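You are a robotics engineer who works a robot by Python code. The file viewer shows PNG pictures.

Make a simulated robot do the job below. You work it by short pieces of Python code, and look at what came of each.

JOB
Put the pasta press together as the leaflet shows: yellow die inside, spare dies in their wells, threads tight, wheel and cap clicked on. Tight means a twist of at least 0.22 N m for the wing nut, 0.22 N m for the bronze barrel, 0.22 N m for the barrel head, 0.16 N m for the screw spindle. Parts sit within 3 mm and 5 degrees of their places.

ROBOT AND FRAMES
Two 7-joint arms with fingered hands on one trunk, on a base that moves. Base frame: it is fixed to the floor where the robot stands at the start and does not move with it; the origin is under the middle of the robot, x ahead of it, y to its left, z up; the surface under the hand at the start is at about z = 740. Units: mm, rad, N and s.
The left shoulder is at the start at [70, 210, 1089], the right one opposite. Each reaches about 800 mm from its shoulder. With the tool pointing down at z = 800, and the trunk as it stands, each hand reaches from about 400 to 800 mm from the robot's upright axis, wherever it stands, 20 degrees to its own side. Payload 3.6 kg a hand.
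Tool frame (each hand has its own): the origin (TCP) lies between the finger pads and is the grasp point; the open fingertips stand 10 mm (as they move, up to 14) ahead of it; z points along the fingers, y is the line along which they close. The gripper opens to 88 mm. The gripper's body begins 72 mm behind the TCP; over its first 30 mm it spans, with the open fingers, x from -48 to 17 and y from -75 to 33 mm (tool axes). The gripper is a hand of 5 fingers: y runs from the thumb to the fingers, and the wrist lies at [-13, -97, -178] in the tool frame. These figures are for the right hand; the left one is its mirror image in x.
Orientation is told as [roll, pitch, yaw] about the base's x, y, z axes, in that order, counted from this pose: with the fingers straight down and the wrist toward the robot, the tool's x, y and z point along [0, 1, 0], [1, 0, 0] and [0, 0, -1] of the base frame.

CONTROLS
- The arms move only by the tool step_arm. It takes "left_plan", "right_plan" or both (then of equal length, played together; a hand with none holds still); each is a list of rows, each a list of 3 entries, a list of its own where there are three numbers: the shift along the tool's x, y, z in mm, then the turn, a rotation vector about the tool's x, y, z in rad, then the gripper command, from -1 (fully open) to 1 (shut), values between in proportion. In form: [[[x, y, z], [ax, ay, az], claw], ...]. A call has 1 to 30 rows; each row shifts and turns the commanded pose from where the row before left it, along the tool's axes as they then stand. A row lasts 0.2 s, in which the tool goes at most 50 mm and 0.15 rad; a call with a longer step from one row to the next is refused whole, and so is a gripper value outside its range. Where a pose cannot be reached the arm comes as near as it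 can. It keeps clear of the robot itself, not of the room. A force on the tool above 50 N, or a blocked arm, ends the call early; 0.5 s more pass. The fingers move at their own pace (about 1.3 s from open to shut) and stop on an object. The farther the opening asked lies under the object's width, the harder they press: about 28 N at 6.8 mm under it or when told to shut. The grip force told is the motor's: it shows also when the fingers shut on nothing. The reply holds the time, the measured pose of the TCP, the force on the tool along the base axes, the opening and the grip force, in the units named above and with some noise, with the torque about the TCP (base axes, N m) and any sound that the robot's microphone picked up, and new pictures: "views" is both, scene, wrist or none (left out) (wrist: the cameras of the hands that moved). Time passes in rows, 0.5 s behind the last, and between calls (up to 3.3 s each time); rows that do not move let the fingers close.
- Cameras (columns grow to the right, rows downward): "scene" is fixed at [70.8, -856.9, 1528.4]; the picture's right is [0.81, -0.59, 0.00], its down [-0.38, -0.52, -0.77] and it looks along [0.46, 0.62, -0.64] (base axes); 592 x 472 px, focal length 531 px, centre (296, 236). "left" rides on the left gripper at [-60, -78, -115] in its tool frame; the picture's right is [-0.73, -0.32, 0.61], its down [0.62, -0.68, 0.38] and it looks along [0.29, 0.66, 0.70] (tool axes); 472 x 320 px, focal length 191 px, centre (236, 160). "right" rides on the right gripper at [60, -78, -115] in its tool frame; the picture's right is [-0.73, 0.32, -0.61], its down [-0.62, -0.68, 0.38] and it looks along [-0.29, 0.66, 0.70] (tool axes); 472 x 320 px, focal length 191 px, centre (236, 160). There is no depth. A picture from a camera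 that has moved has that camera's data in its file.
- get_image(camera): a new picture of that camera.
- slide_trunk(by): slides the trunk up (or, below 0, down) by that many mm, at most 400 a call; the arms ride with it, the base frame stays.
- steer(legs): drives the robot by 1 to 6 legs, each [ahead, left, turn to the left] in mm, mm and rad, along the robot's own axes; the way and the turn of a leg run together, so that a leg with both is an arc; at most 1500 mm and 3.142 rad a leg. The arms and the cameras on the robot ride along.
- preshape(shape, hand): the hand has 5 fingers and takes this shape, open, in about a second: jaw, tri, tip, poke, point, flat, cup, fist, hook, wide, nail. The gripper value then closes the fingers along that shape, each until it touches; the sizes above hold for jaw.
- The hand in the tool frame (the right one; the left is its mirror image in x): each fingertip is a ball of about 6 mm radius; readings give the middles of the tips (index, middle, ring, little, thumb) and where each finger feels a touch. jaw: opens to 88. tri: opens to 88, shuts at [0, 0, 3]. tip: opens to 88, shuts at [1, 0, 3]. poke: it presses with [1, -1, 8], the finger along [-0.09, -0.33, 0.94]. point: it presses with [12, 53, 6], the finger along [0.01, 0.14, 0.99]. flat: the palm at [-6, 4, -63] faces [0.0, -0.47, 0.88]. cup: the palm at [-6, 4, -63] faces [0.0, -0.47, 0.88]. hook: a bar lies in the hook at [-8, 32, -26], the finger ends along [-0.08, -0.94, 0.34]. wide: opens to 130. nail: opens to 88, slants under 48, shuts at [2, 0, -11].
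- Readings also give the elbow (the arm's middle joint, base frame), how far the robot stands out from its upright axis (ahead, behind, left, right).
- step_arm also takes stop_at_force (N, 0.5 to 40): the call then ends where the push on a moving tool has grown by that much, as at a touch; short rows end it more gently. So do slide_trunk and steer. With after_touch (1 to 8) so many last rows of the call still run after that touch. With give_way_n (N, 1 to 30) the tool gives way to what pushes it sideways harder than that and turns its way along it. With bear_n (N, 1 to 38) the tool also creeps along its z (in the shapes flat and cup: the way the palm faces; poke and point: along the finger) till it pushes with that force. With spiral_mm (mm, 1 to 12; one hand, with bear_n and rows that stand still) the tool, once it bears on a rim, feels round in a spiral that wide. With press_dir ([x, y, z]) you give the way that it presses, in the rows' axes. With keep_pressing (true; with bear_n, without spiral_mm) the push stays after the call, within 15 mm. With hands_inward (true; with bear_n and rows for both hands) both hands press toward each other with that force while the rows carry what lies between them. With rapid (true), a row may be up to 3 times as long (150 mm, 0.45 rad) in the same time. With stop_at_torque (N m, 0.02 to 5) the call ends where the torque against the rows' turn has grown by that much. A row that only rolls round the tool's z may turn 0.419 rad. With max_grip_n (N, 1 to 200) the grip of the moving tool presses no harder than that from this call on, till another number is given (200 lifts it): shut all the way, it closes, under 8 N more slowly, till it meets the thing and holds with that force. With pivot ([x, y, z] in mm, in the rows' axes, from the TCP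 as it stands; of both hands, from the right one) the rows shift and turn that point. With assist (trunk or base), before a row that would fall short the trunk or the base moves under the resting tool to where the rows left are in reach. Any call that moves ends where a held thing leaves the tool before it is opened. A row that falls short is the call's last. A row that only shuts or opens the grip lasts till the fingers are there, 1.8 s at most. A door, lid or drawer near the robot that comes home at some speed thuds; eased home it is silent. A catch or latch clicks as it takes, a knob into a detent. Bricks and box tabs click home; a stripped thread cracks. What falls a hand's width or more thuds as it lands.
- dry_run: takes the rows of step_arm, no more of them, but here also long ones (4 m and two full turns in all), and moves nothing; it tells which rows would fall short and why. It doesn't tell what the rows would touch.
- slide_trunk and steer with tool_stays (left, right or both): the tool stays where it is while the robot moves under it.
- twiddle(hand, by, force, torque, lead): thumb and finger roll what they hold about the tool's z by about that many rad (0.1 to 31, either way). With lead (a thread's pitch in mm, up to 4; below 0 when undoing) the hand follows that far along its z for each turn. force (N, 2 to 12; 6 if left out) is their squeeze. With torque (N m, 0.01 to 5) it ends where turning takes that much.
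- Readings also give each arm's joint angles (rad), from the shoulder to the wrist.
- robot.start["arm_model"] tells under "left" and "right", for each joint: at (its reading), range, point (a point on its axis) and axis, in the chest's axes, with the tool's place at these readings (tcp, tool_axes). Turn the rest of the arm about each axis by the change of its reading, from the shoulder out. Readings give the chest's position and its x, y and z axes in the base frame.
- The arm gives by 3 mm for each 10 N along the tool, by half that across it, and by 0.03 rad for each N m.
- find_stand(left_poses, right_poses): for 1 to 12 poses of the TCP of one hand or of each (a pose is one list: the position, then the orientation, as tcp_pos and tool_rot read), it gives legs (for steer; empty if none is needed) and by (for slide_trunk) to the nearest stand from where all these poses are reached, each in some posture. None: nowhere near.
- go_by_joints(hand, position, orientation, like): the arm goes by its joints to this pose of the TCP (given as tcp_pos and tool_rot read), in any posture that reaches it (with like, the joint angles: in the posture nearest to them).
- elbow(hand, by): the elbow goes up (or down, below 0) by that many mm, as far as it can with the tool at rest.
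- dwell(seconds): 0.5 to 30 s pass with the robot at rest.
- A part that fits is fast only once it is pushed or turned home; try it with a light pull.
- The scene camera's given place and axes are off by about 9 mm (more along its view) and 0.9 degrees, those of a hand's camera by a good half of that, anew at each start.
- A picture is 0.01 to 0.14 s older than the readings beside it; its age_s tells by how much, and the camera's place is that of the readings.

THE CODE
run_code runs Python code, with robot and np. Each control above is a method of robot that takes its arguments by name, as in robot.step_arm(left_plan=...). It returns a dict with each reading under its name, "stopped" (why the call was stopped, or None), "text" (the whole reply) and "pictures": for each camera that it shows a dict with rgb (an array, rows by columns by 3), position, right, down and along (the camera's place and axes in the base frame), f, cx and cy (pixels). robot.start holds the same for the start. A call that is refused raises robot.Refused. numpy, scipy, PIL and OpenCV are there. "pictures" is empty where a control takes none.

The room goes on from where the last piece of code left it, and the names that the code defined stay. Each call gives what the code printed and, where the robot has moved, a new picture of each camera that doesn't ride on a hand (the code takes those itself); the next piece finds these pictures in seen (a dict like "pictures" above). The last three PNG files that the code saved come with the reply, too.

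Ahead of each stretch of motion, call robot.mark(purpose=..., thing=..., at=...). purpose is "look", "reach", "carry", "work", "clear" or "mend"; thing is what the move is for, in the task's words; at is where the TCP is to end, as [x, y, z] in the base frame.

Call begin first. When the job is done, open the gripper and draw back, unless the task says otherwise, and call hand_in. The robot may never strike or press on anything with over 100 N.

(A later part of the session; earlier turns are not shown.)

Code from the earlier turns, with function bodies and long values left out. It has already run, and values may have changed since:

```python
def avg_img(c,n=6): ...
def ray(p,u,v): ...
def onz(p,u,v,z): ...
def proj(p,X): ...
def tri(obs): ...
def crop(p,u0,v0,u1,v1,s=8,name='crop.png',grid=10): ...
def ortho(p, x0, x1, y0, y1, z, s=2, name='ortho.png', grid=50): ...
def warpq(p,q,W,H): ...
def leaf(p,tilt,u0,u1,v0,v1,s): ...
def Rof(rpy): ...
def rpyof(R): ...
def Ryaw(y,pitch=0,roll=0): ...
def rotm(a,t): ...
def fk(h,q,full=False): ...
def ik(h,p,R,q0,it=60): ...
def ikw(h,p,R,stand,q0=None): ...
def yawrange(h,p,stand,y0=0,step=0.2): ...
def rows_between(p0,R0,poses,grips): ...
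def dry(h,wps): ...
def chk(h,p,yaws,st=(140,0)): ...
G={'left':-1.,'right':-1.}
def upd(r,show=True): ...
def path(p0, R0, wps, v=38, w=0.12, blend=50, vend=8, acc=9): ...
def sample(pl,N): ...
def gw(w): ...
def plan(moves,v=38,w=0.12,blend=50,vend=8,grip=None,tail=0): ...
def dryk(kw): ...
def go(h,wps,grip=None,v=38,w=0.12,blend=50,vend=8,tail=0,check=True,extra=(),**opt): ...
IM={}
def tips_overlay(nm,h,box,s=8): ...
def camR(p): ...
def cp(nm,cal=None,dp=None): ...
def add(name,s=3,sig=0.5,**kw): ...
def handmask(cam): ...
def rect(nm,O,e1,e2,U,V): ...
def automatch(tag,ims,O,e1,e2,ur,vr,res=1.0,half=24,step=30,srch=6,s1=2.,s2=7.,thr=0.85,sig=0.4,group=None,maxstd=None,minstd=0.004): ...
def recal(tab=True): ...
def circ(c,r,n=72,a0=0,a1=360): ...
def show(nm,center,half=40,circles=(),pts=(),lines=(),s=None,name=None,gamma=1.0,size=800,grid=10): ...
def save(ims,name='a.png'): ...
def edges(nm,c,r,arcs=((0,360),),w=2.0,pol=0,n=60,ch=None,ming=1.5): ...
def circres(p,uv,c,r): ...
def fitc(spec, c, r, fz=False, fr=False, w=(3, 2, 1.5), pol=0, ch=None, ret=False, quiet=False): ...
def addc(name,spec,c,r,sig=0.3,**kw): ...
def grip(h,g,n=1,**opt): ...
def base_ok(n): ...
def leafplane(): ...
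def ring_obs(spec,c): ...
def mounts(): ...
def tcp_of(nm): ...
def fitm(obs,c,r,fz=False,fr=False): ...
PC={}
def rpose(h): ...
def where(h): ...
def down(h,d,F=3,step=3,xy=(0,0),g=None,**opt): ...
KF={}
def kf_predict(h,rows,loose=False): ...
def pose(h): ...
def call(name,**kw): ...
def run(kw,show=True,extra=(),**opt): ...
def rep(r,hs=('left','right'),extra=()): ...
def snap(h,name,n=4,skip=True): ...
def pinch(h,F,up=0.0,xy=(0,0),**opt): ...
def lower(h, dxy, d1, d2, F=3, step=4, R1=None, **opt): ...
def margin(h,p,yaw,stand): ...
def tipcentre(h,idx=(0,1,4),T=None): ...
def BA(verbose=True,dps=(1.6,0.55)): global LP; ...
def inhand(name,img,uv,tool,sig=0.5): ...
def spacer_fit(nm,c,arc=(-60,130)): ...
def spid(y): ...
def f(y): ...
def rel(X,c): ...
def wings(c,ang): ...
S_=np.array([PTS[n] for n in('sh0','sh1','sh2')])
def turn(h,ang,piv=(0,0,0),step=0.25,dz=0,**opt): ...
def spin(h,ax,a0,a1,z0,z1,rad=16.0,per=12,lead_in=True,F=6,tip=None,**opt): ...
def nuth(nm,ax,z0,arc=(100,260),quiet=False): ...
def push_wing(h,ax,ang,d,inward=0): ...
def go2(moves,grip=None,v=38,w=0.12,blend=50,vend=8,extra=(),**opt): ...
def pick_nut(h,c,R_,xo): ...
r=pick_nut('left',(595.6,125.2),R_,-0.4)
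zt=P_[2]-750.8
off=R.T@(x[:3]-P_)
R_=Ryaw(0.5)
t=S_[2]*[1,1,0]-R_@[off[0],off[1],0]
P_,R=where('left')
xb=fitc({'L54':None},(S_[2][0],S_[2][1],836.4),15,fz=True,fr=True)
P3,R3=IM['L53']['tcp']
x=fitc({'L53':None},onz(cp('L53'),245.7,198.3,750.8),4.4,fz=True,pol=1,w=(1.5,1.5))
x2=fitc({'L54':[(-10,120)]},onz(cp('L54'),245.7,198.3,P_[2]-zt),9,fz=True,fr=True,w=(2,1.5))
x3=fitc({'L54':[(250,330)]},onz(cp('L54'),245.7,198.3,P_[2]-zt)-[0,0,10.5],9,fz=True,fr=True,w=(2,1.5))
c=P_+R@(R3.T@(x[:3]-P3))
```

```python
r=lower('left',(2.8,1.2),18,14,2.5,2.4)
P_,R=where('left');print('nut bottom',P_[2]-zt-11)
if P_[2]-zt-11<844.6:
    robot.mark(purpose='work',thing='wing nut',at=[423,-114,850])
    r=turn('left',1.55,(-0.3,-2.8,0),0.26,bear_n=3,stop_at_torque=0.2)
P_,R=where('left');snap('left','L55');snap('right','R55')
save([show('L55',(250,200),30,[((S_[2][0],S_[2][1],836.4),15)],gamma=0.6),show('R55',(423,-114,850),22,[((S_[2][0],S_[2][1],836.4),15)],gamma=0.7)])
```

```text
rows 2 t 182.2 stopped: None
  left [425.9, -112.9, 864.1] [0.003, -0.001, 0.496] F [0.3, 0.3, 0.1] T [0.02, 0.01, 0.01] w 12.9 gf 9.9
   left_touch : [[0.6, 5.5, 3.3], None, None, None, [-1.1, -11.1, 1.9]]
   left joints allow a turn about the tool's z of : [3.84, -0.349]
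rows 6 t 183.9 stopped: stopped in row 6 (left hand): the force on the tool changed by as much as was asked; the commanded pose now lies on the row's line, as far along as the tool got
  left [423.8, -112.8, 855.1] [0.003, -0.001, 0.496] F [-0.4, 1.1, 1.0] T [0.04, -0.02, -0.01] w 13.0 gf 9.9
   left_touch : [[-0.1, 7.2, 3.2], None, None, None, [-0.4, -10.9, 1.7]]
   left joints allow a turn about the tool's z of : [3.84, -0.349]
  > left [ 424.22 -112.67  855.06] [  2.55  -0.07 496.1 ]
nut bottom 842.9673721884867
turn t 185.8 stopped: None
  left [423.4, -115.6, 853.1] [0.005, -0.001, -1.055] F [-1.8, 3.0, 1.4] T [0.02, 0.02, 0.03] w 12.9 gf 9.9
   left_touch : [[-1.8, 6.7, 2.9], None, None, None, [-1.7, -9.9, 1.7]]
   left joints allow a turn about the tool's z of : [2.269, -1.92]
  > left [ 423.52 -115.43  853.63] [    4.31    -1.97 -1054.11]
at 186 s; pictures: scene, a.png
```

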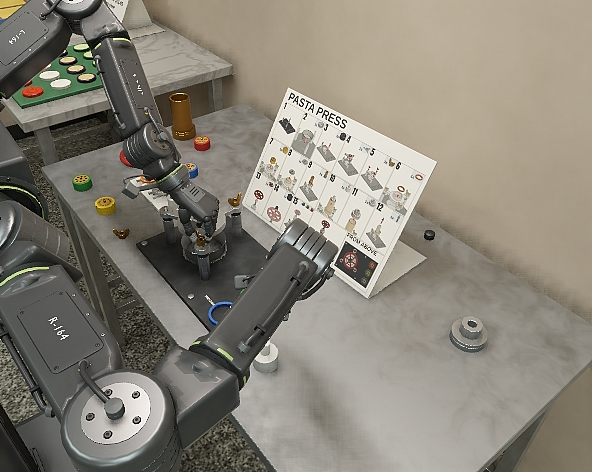

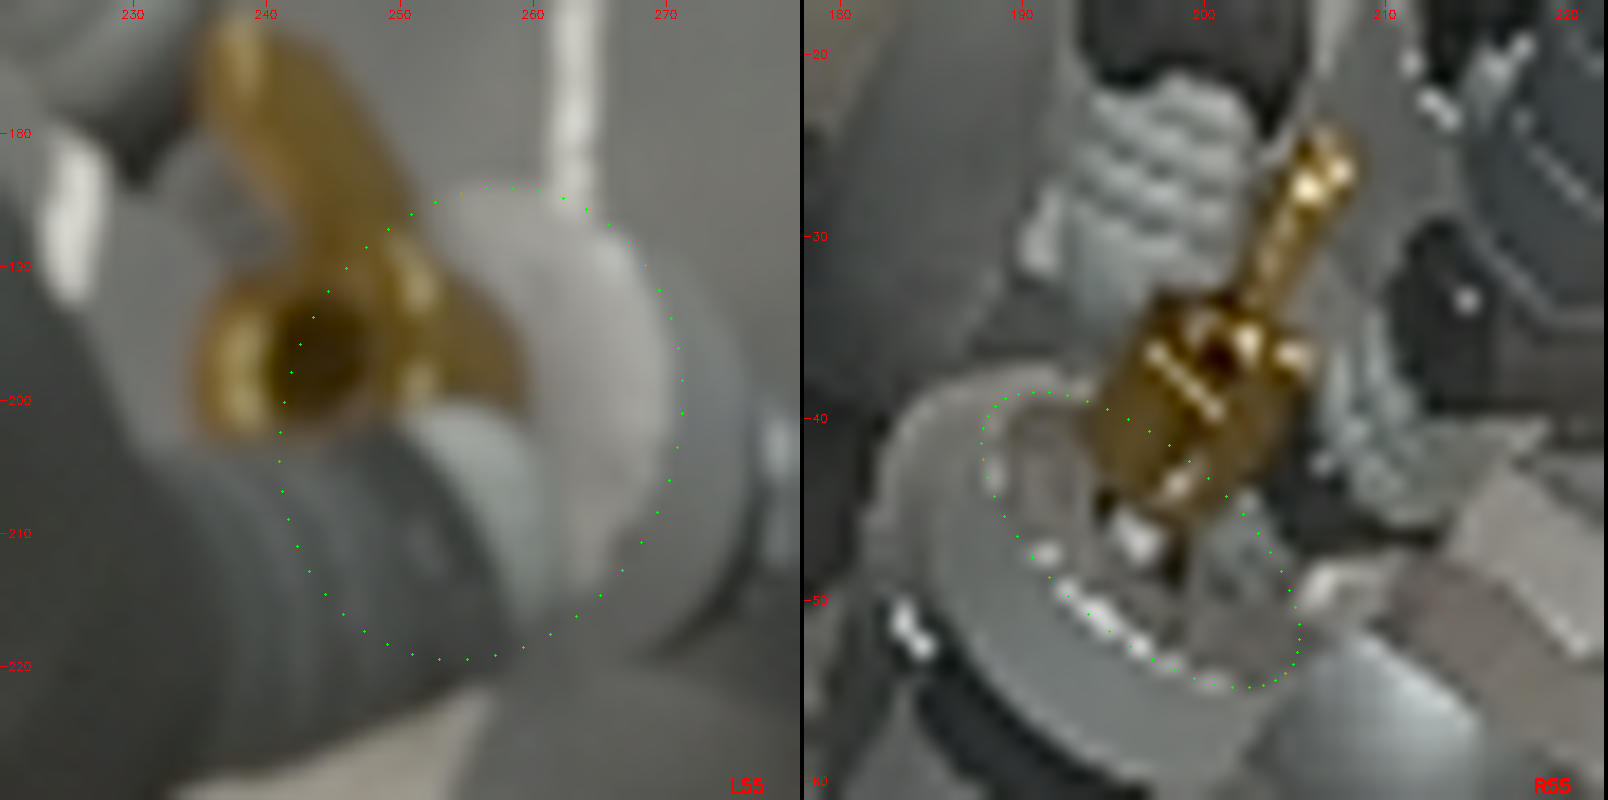

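```python
AX2=np.array([423.2,-114.1,0]);p,R=pose('left')
r=run({'left_plan':[[[0,0,0],[0,0,0],gw(60)],[[0,0,-7.5],[0,0,0],gw(60)]]},extra=('fingertips',))
P_,R=where('left');snap('left','L56');snap('right','R56')
x=fitc({'L56':None},(423.2,-114.1,853.5),4.4,fz=True,pol=1)
save([show('L56',(250,200),36,[(x[:3],x[3]),(x[:3],9),(x[:3]-[0,0,11],9),((423.7,-114.5,836.4),15)],lines=wings(x,np.radians(-91)),gamma=0.6),show('R56',(423,-114,850),22,[((423.2,-114.1,853.5),9),((S_[2][0],S_[2][1],836.4),15)],gamma=0.7)])
```

```text
rows 2 t 187.9 stopped: None
  left [424.7, -115.1, 861.6] [0.0, -0.002, -1.054] F [-0.5, -0.8, 0.0] T [0.03, 0.0, -0.02] w 61.4 gf 0.2
   left_fingertips : [[-0.3, 35.4, 3.5], [6.1, -2.8, -39.2], [20.9, -5.5, -46.7], [29.6, -6.7, -52.6], [0.0, -37.0, 3.6]]
   left joints allow a turn about the tool's z of : [2.269, -1.92]
  > left [ 424.42 -115.69  861.26] [    0.24    -1.88 -1053.77]
circle [ 423.59 -113.77  853.5     3.95] n 57 med 0.18
at 188 s; pictures: scene, a.png
```

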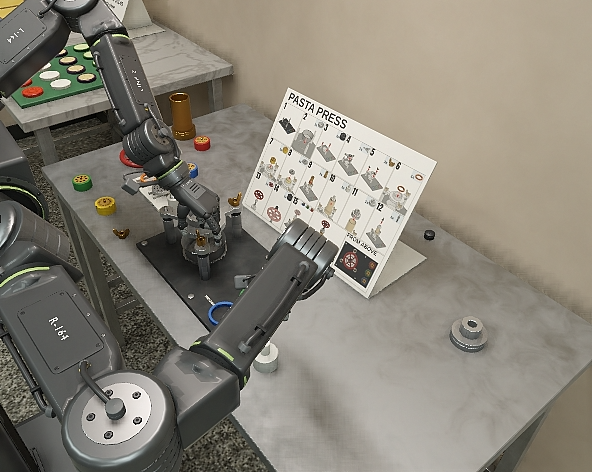

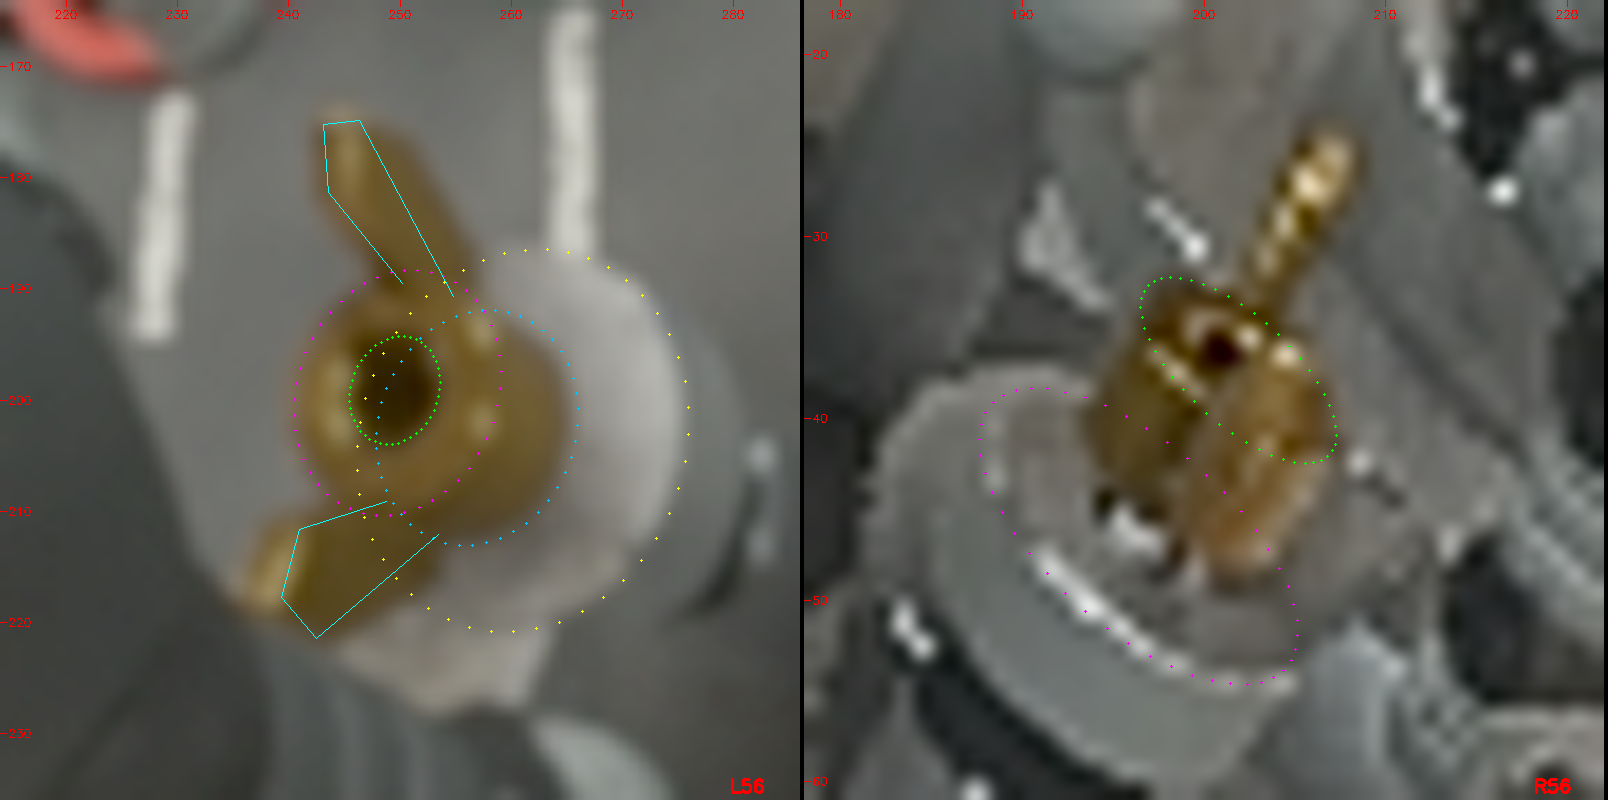

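```python
TIPL=(-0.4,36.0,3.0)
r=spin('left',AX2,-50,-50-735,858.3,855.7,rad=16.8,F=None,tip=TIPL)
snap('right','R57');snap('left','L57')
save([show('L57',(423,-114,850),36,[((423.2,-114.1,851.3),9),((423.7,-114.5,836.4),15)],gamma=0.6),show('R57',(423,-114,850),22,[((423.2,-114.1,851.3),9),((S_[2][0],S_[2][1],836.4),15)],gamma=0.7)])
```

```text
rows 27 t 193.9 stopped: None
  left [412.8, -98.2, 857.5] [0.0, -0.002, -1.052] F [0.2, -1.6, -0.2] T [-0.01, 0.01, 0.02] w 62.4 gf 0.0
   left_fingertips : [[0.1, 42.1, 2.3], [6.1, -2.8, -39.2], [20.9, -5.5, -46.7], [29.6, -6.7, -52.6], [0.0, -37.0, 3.6]]
   left_touch : [[1.2, 37.7, 0.9], None, None, None, None]
   left joints allow a turn about the tool's z of : [2.443, -2.094]
  finger az -64 r 23.2 z 856.0  torque about axis 0.034
at 194 s; pictures: scene, a.png
```

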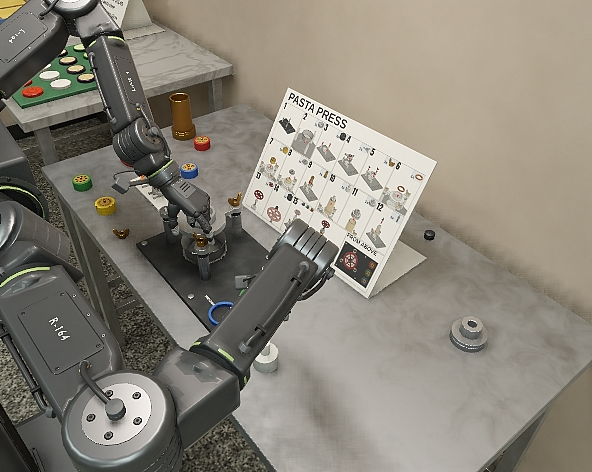

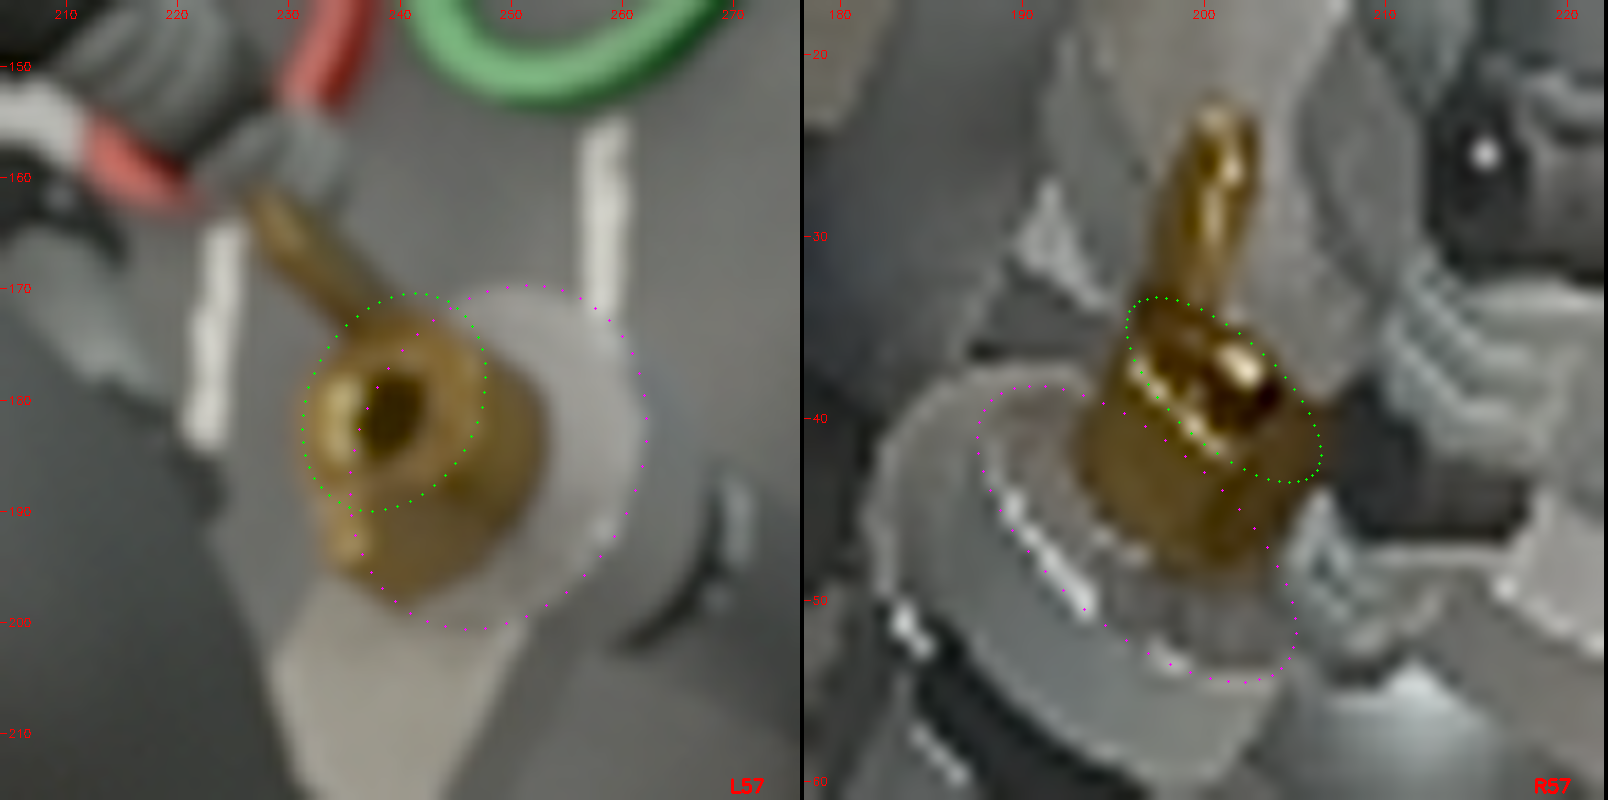

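```python
r=spin('left',AX2,-65,-65-660,855.3,853.0,rad=15.0,lead_in=False,F=None,tip=(-0.4,36.8,3.0))
snap('right','R58');snap('left','L58')
save([show('L58',(423,-114,850),36,[((423.2,-114.1,849.3),9),((423.7,-114.5,836.4),15)],gamma=0.6),show('R58',(423,-114,850),22,[((423.2,-114.1,849.3),9),((S_[2][0],S_[2][1],836.4),15)],gamma=0.7)])
```

```text
rows 22 t 199.0 stopped: None
  left [418.1, -82.4, 855.6] [-0.002, -0.003, -1.052] F [-0.4, 3.2, 1.1] T [-0.07, -0.01, 0.04] w 61.2 gf 0.1
   left_fingertips : [[2.8, 35.8, 2.8], [6.1, -2.8, -39.2], [20.9, -5.5, -46.7], [29.6, -6.7, -52.6], [0.0, -37.0, 3.6]]
   left_touch : [[-3.3, 41.0, -7.2], None, None, None, None]
   left joints allow a turn about the tool's z of : [0.524, -2.269]
  finger az 6 r 15.7 z 853.1  torque about axis 0.038
at 199 s; pictures: scene, a.png
```

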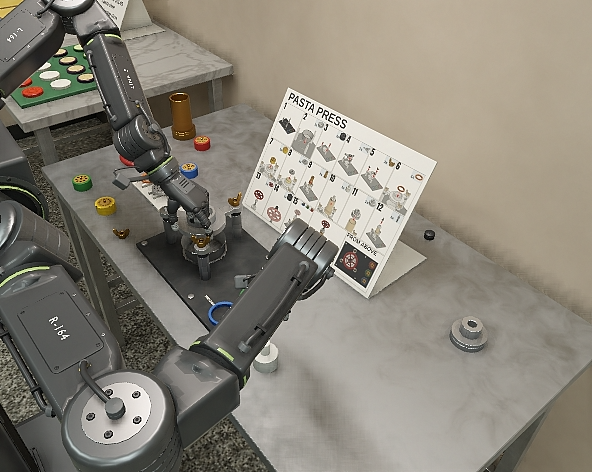

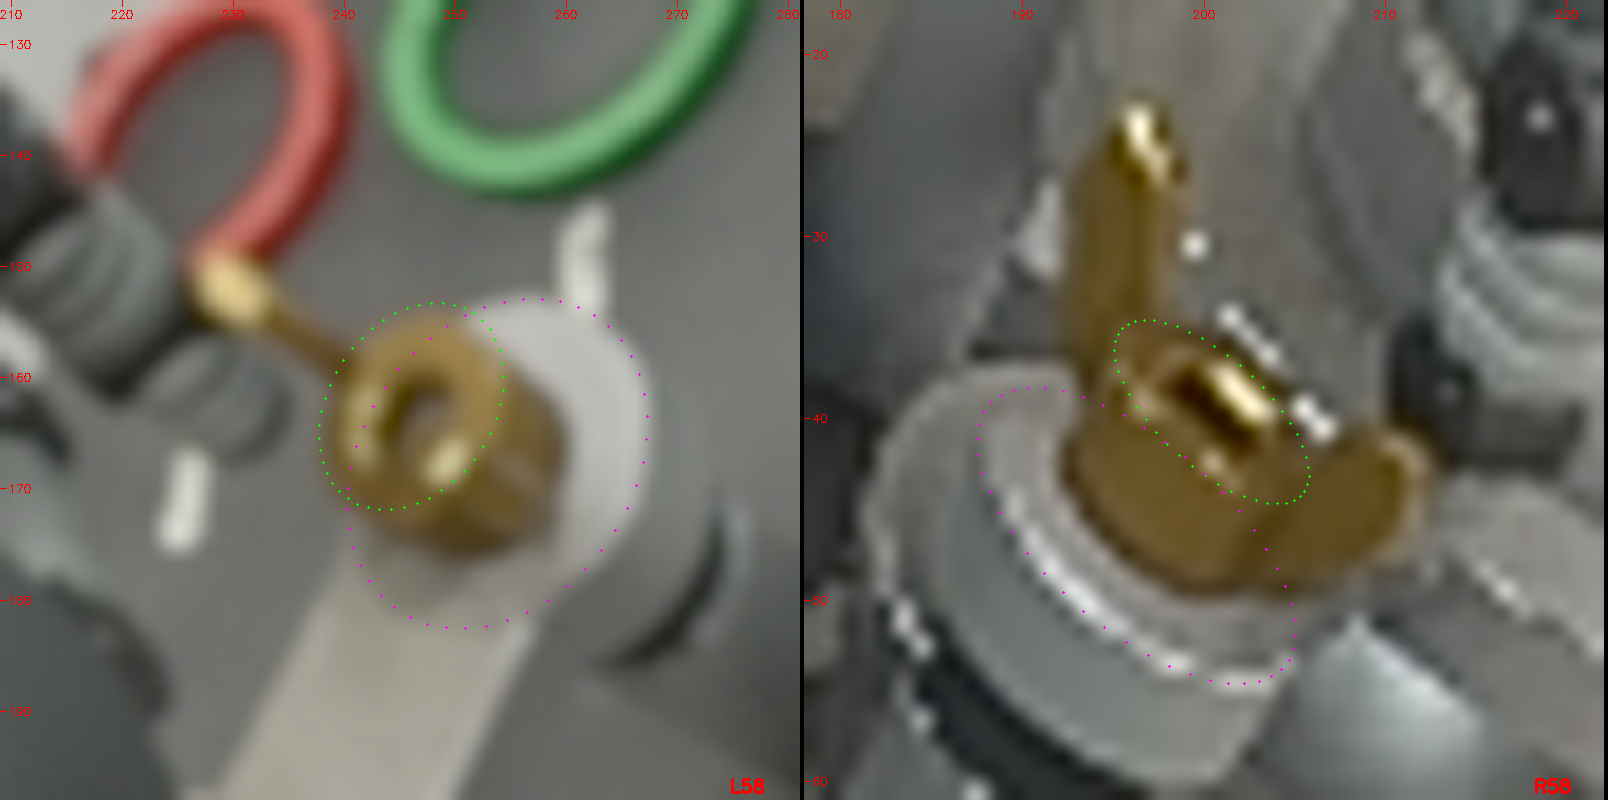

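```python
r=spin('left',AX2,-5,-5-560,853.0,852.0,rad=15.0,lead_in=False,F=13,tip=(-0.4,36.8,3.0))
snap('right','R59');snap('left','L59')
save([show('L59',(423,-114,850),36,[((423.2,-114.1,847.8),9),((423.7,-114.5,836.4),15)],gamma=0.6),show('R59',(423,-114,850),22,[((423.2,-114.1,847.8),9),((S_[2][0],S_[2][1],836.4),15)],gamma=0.7)])
```

```text
rows 19 t 203.1 stopped: stopped in row 10 (left hand): the force on the tool changed by as much as was asked; the commanded pose now lies on the row's line, as far along as the tool got
  left [397.5, -73.1, 856.3] [-0.015, -0.003, -1.082] F [-5.9, -7.3, -1.5] T [-0.01, 0.05, -0.32] w 60.5 gf 0.1
   left_fingertips : [[-0.9, 34.5, 3.2], [6.1, -2.8, -39.2], [20.9, -5.5, -46.7], [29.6, -6.7, -52.6], [0.0, -37.0, 3.6]]
   left_touch : [[1.4, 38.2, 7.3], None, None, None, None]
   left joints allow a turn about the tool's z of : [2.967, -2.269]
  finger az 137 r 15.0 z 853.4  torque about axis 0.115
at 203 s; pictures: scene, a.png
```

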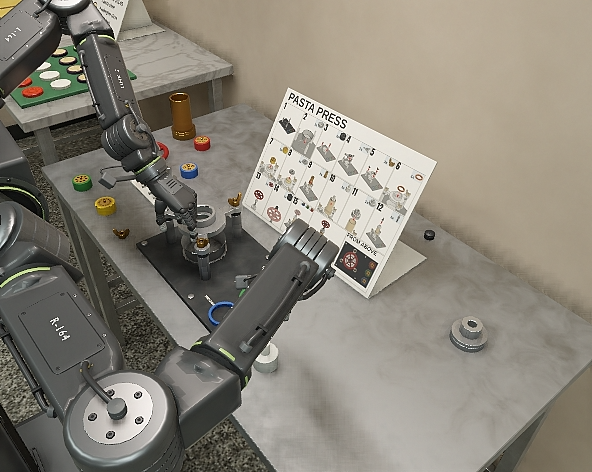

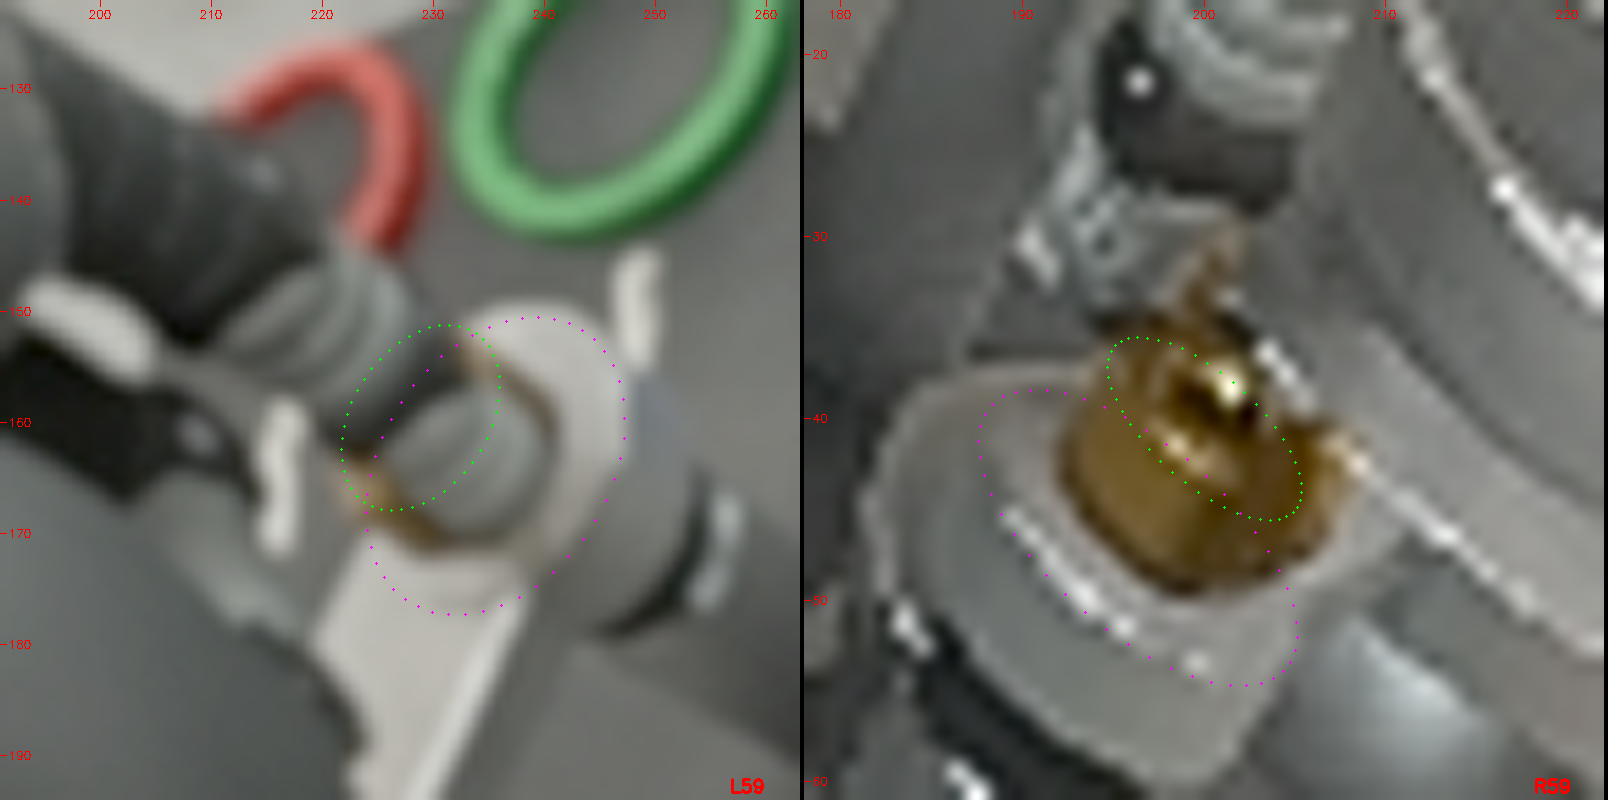

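```python
r=push_wing('left',AX2,109,6,1.0)
snap('right','R60')
save([show(k,(423,-114,850),22,lines=wings((423.2,-114.1,848.5),np.radians(109)),gamma=0.7) for k in('R59','R60')])
```

```text
rows 5 t 204.3 stopped: None
  left [399.5, -72.5, 855.6] [-0.019, -0.002, -1.095] F [-13.8, -9.4, -1.2] T [-0.04, 0.13, -0.65] w 61.0 gf 0.1
   left_mean force : [-13.74, -9.4, -1.01]
   left_fingertips : [[-0.7, 33.8, 4.3], [6.1, -2.8, -39.2], [20.9, -5.5, -46.7], [29.6, -6.7, -52.6], [0.0, -37.0, 3.6]]
   left_touch : [[1.0, 38.4, 8.2], None, None, None, None]
   left joints allow a turn about the tool's z of : [0.524, -2.443]
  torque by sensor 0.147 by contact 0.161 contact [ -5.71   7.78 848.09]
at 204 s; pictures: scene, a.png
```

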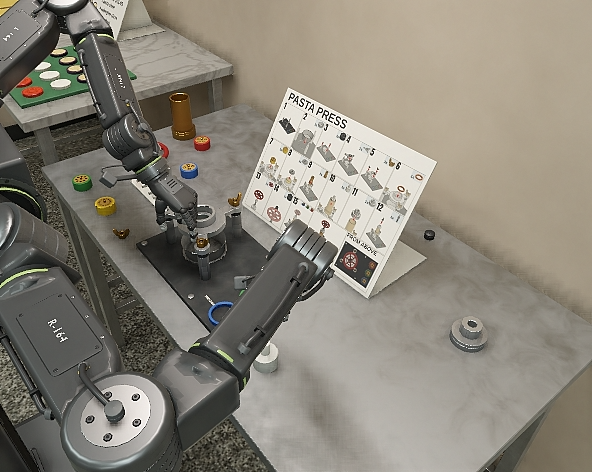

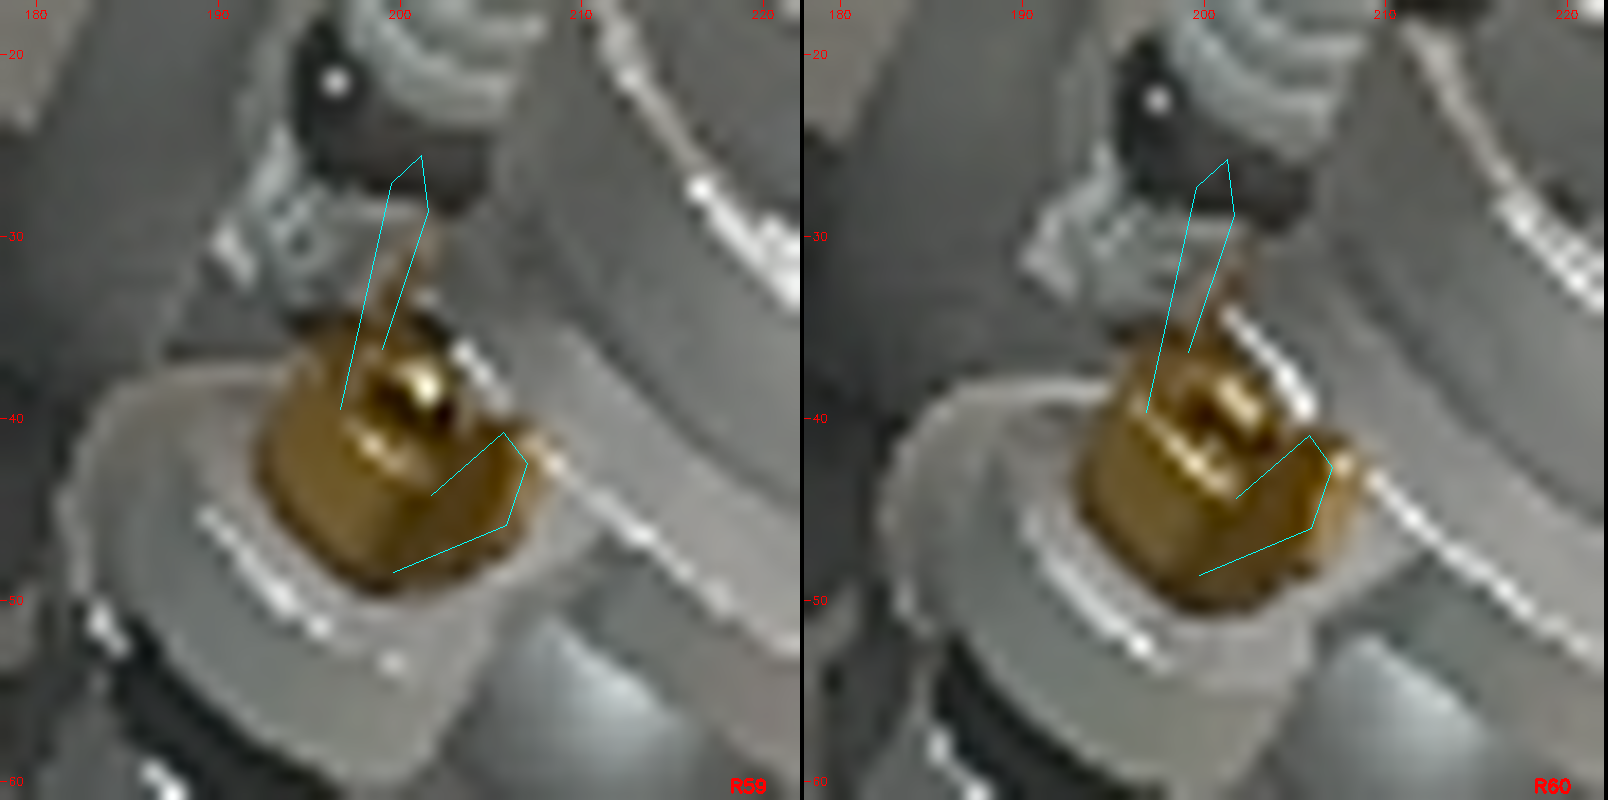

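```python
r=push_wing('left',AX2,107,4,-4.0)
snap('right','R61')
save([show(k,(423,-114,850),22,lines=wings((423.2,-114.1,848.5),np.radians(109)),gamma=0.7) for k in('R60','R61')])
```

```text
rows 5 t 205.6 stopped: None
  left [397.8, -68.2, 855.7] [-0.02, 0.0, -1.107] F [-19.8, -11.9, 0.3] T [-0.06, 0.11, -1.02] w 61.2 gf 0.0
   left_mean force : [-18.98, -12.17, -0.35]
   left_fingertips : [[-1.6, 37.9, 2.8], [6.1, -2.8, -39.2], [20.9, -5.5, -46.7], [29.6, -6.7, -52.6], [0.0, -37.0, 3.6]]
   left_touch : [[1.6, 41.9, 4.8], None, None, None, None]
   left joints allow a turn about the tool's z of : [0.524, -2.443]
  torque by sensor 0.149 by contact 0.225 contact [ -4.7    8.86 851.52]
at 206 s; pictures: scene, a.png
```

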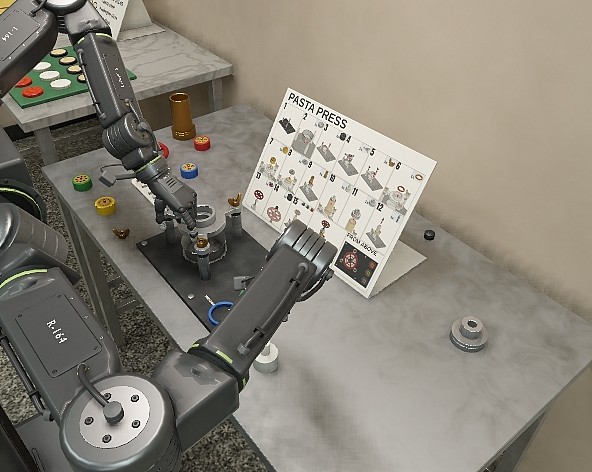

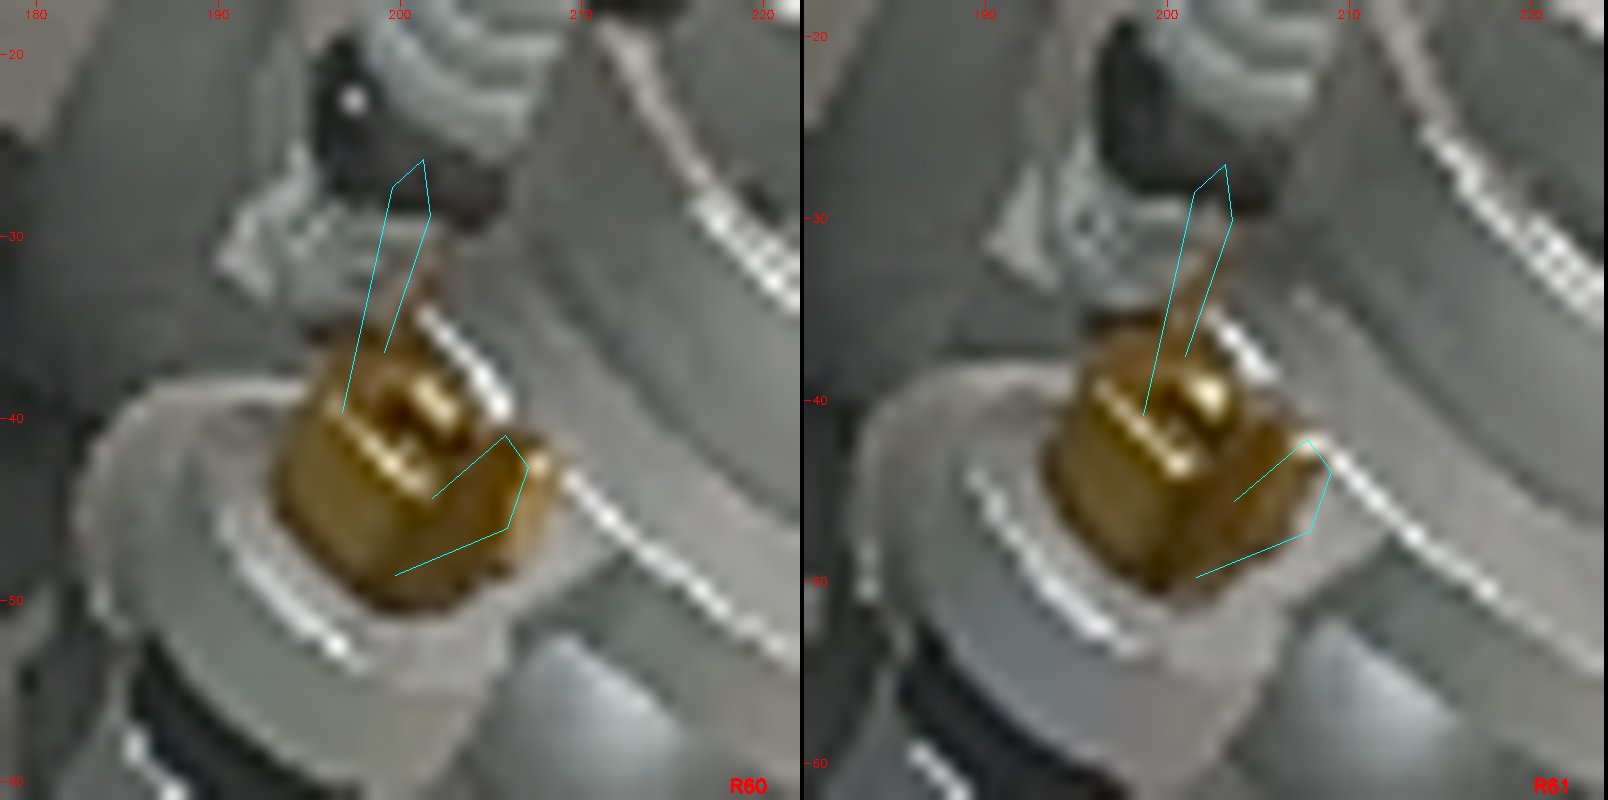

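```python
def regrip_nut(h,ax,yaw,back):
    p,R=pose(h);r=run({h+'_plan':[[list(R.T@np.array(back)/2),[0,0,0],G[h]]]*2+[[[0,0,-5],[0,0,0],G[h]]]});KF.pop(h);PC.clear()
    p,R=pose(h);R_=Ryaw(yaw)
    go(h,[(p*[1,1,0]+[0,0,878],R),(ax+[0,0,878],R_),(ax+[0,0,862],R_)],grip=(gw(36),1.0),v=16,blend=10,vend=3)
regrip_nut('left',AX2,-0.56,(-11.5,-7,0))
P_,R=where('left');snap('left','L62')
x=fitc({'L62':None},(423.2,-114.1,848.5),4.4,fz=True,pol=1)
save([show('L62',(250,200),36,[(x[:3],x[3]),(x[:3],9),(x[:3]-[0,0,11],9),((423.7,-114.5,836.4),15)],lines=wings(x,np.radians(-73)),gamma=0.6)])
```

```text
rows 3 t 206.8 stopped: None
  left [394.6, -72.2, 860.3] [-0.013, -0.001, -1.077] F [-3.7, -2.5, -1.4] T [0.0, 0.0, -0.14] w 57.5 gf 0.0
   left_touch : [[6.9, 36.0, 2.8], None, None, None, None]
   left joints allow a turn about the tool's z of : [2.967, -2.269]
rows 7 t 208.7 stopped: None
  left [425.6, -115.5, 862.7] [0.002, -0.002, -0.548] F [-1.3, -0.3, 0.4] T [0.0, -0.02, -0.03] w 34.3 gf 0.1
   left joints allow a turn about the tool's z of : [0.698, -1.396]
  > left [ 425.5  -114.55  863.32] [   1.55   -1.68 -549.7 ]
circle [ 421.95 -113.35  848.5     4.73] n 43 med 0.18
at 209 s; pictures: scene, a.png
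```

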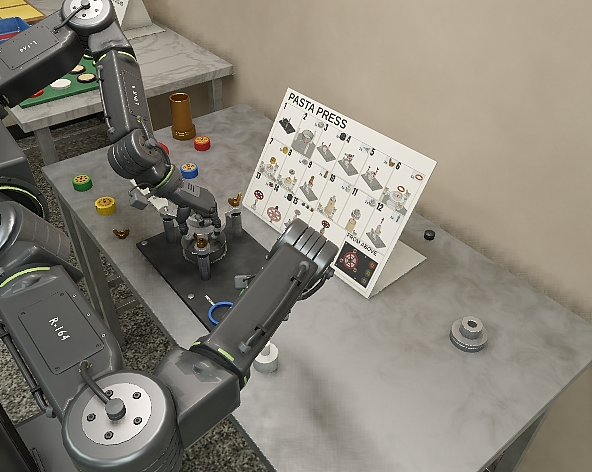

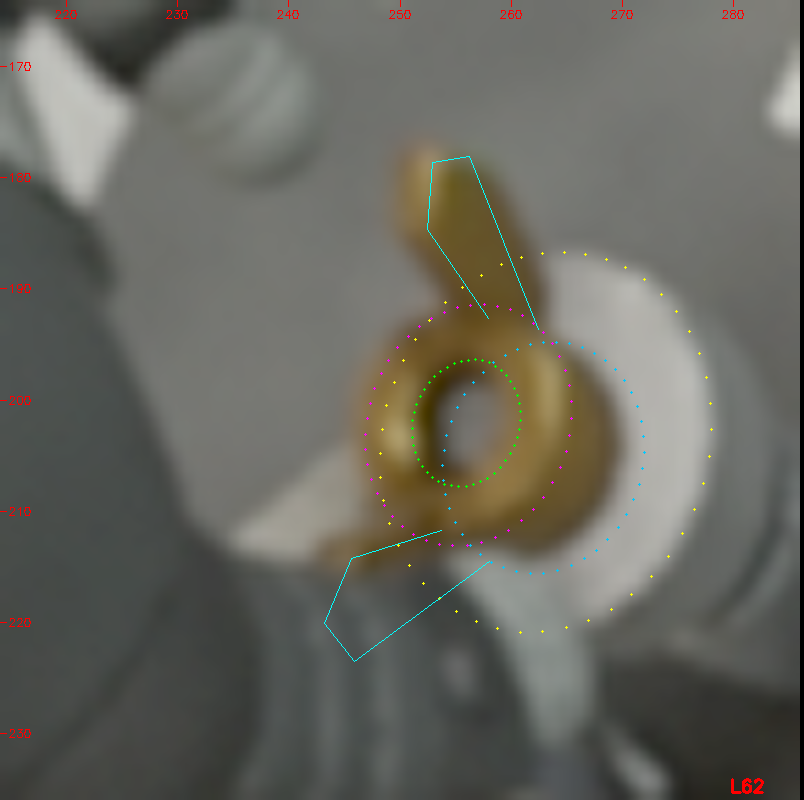

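```python
go('left',[(P_+[-2.3,0.5,850.3-P_[2]],R)],v=7,vend=3,check=False)
r=pinch('left',12)
r=turn('left',0.6,(-0.4,0,0),0.04,stop_at_torque=0.27)
r=run({'left_plan':[[[0,0,0],[0,0,0],1]]*2},extra=('fingertips',))
snap('left','L63');snap('right','R63')
save([show('L63',(250,200),36,gamma=0.6),show('R63',(423,-114,850),22,lines=wings((423.2,-114.1,848.5),np.radians(109)),gamma=0.7)])
```

```text
rows 3 t 210.1 stopped: None
  left [423.7, -114.0, 850.8] [0.003, -0.003, -0.548] F [0.1, 0.9, 0.8] T [-0.02, 0.04, -0.01] w 34.2 gf 0.0
   left joints allow a turn about the tool's z of : [1.047, -1.396]
rows 1 t 211.9 stopped: None
  left [424.0, -114.0, 850.7] [0.003, -0.004, -0.548] F [1.2, -0.2, -0.5] T [-0.02, -0.03, 0.03] w 9.0 gf 12.5
   left_mean force : [0.34, -0.14, -0.02]
   left_fingertips : [[0.2, 10.6, 4.3], [7.1, -2.9, -45.7], [21.0, -6.4, -51.1], [30.6, -6.3, -55.9], [-0.1, -13.7, 1.8]]
   left_touch : [[-1.3, 6.3, 3.5], None, None, None, [-0.5, -10.2, 2.7]]
   left joints allow a turn about the tool's z of : [1.047, -1.396]
turn t 217.0 stopped: stopped in row 15 (left hand): the torque grew by the amount asked; the commanded pose is now the measured one
  left [424.5, -114.9, 850.5] [0.0, -0.004, -1.103] F [0.8, -1.2, -0.6] T [-0.02, 0.03, 0.3] w 8.8 gf 11.9
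   left_touch : [[-1.4, 8.2, 4.4], None, None, None, [-1.8, -10.7, 3.4]]
   left joints allow a turn about the tool's z of : [0.175, -1.92]
rows 2 t 217.4 stopped: None
  left [424.6, -115.0, 850.5] [0.0, -0.004, -1.103] F [0.7, -0.1, -0.8] T [-0.03, 0.03, 0.31] w 8.9 gf 12.2
   left_mean force : [0.04, 0.24, 0.36]
   left_fingertips : [[-0.7, 9.8, 4.3], [6.8, -1.7, -49.4], [21.5, -4.2, -55.6], [31.3, -4.5, -58.8], [-2.6, -14.4, 2.3]]
   left_touch : [[-0.8, 7.9, 3.2], None, None, None, [0.0, -10.5, 3.3]]
   left joints allow a turn about the tool's z of : [0.175, -1.92]
at 217 s; pictures: scene, a.png
```

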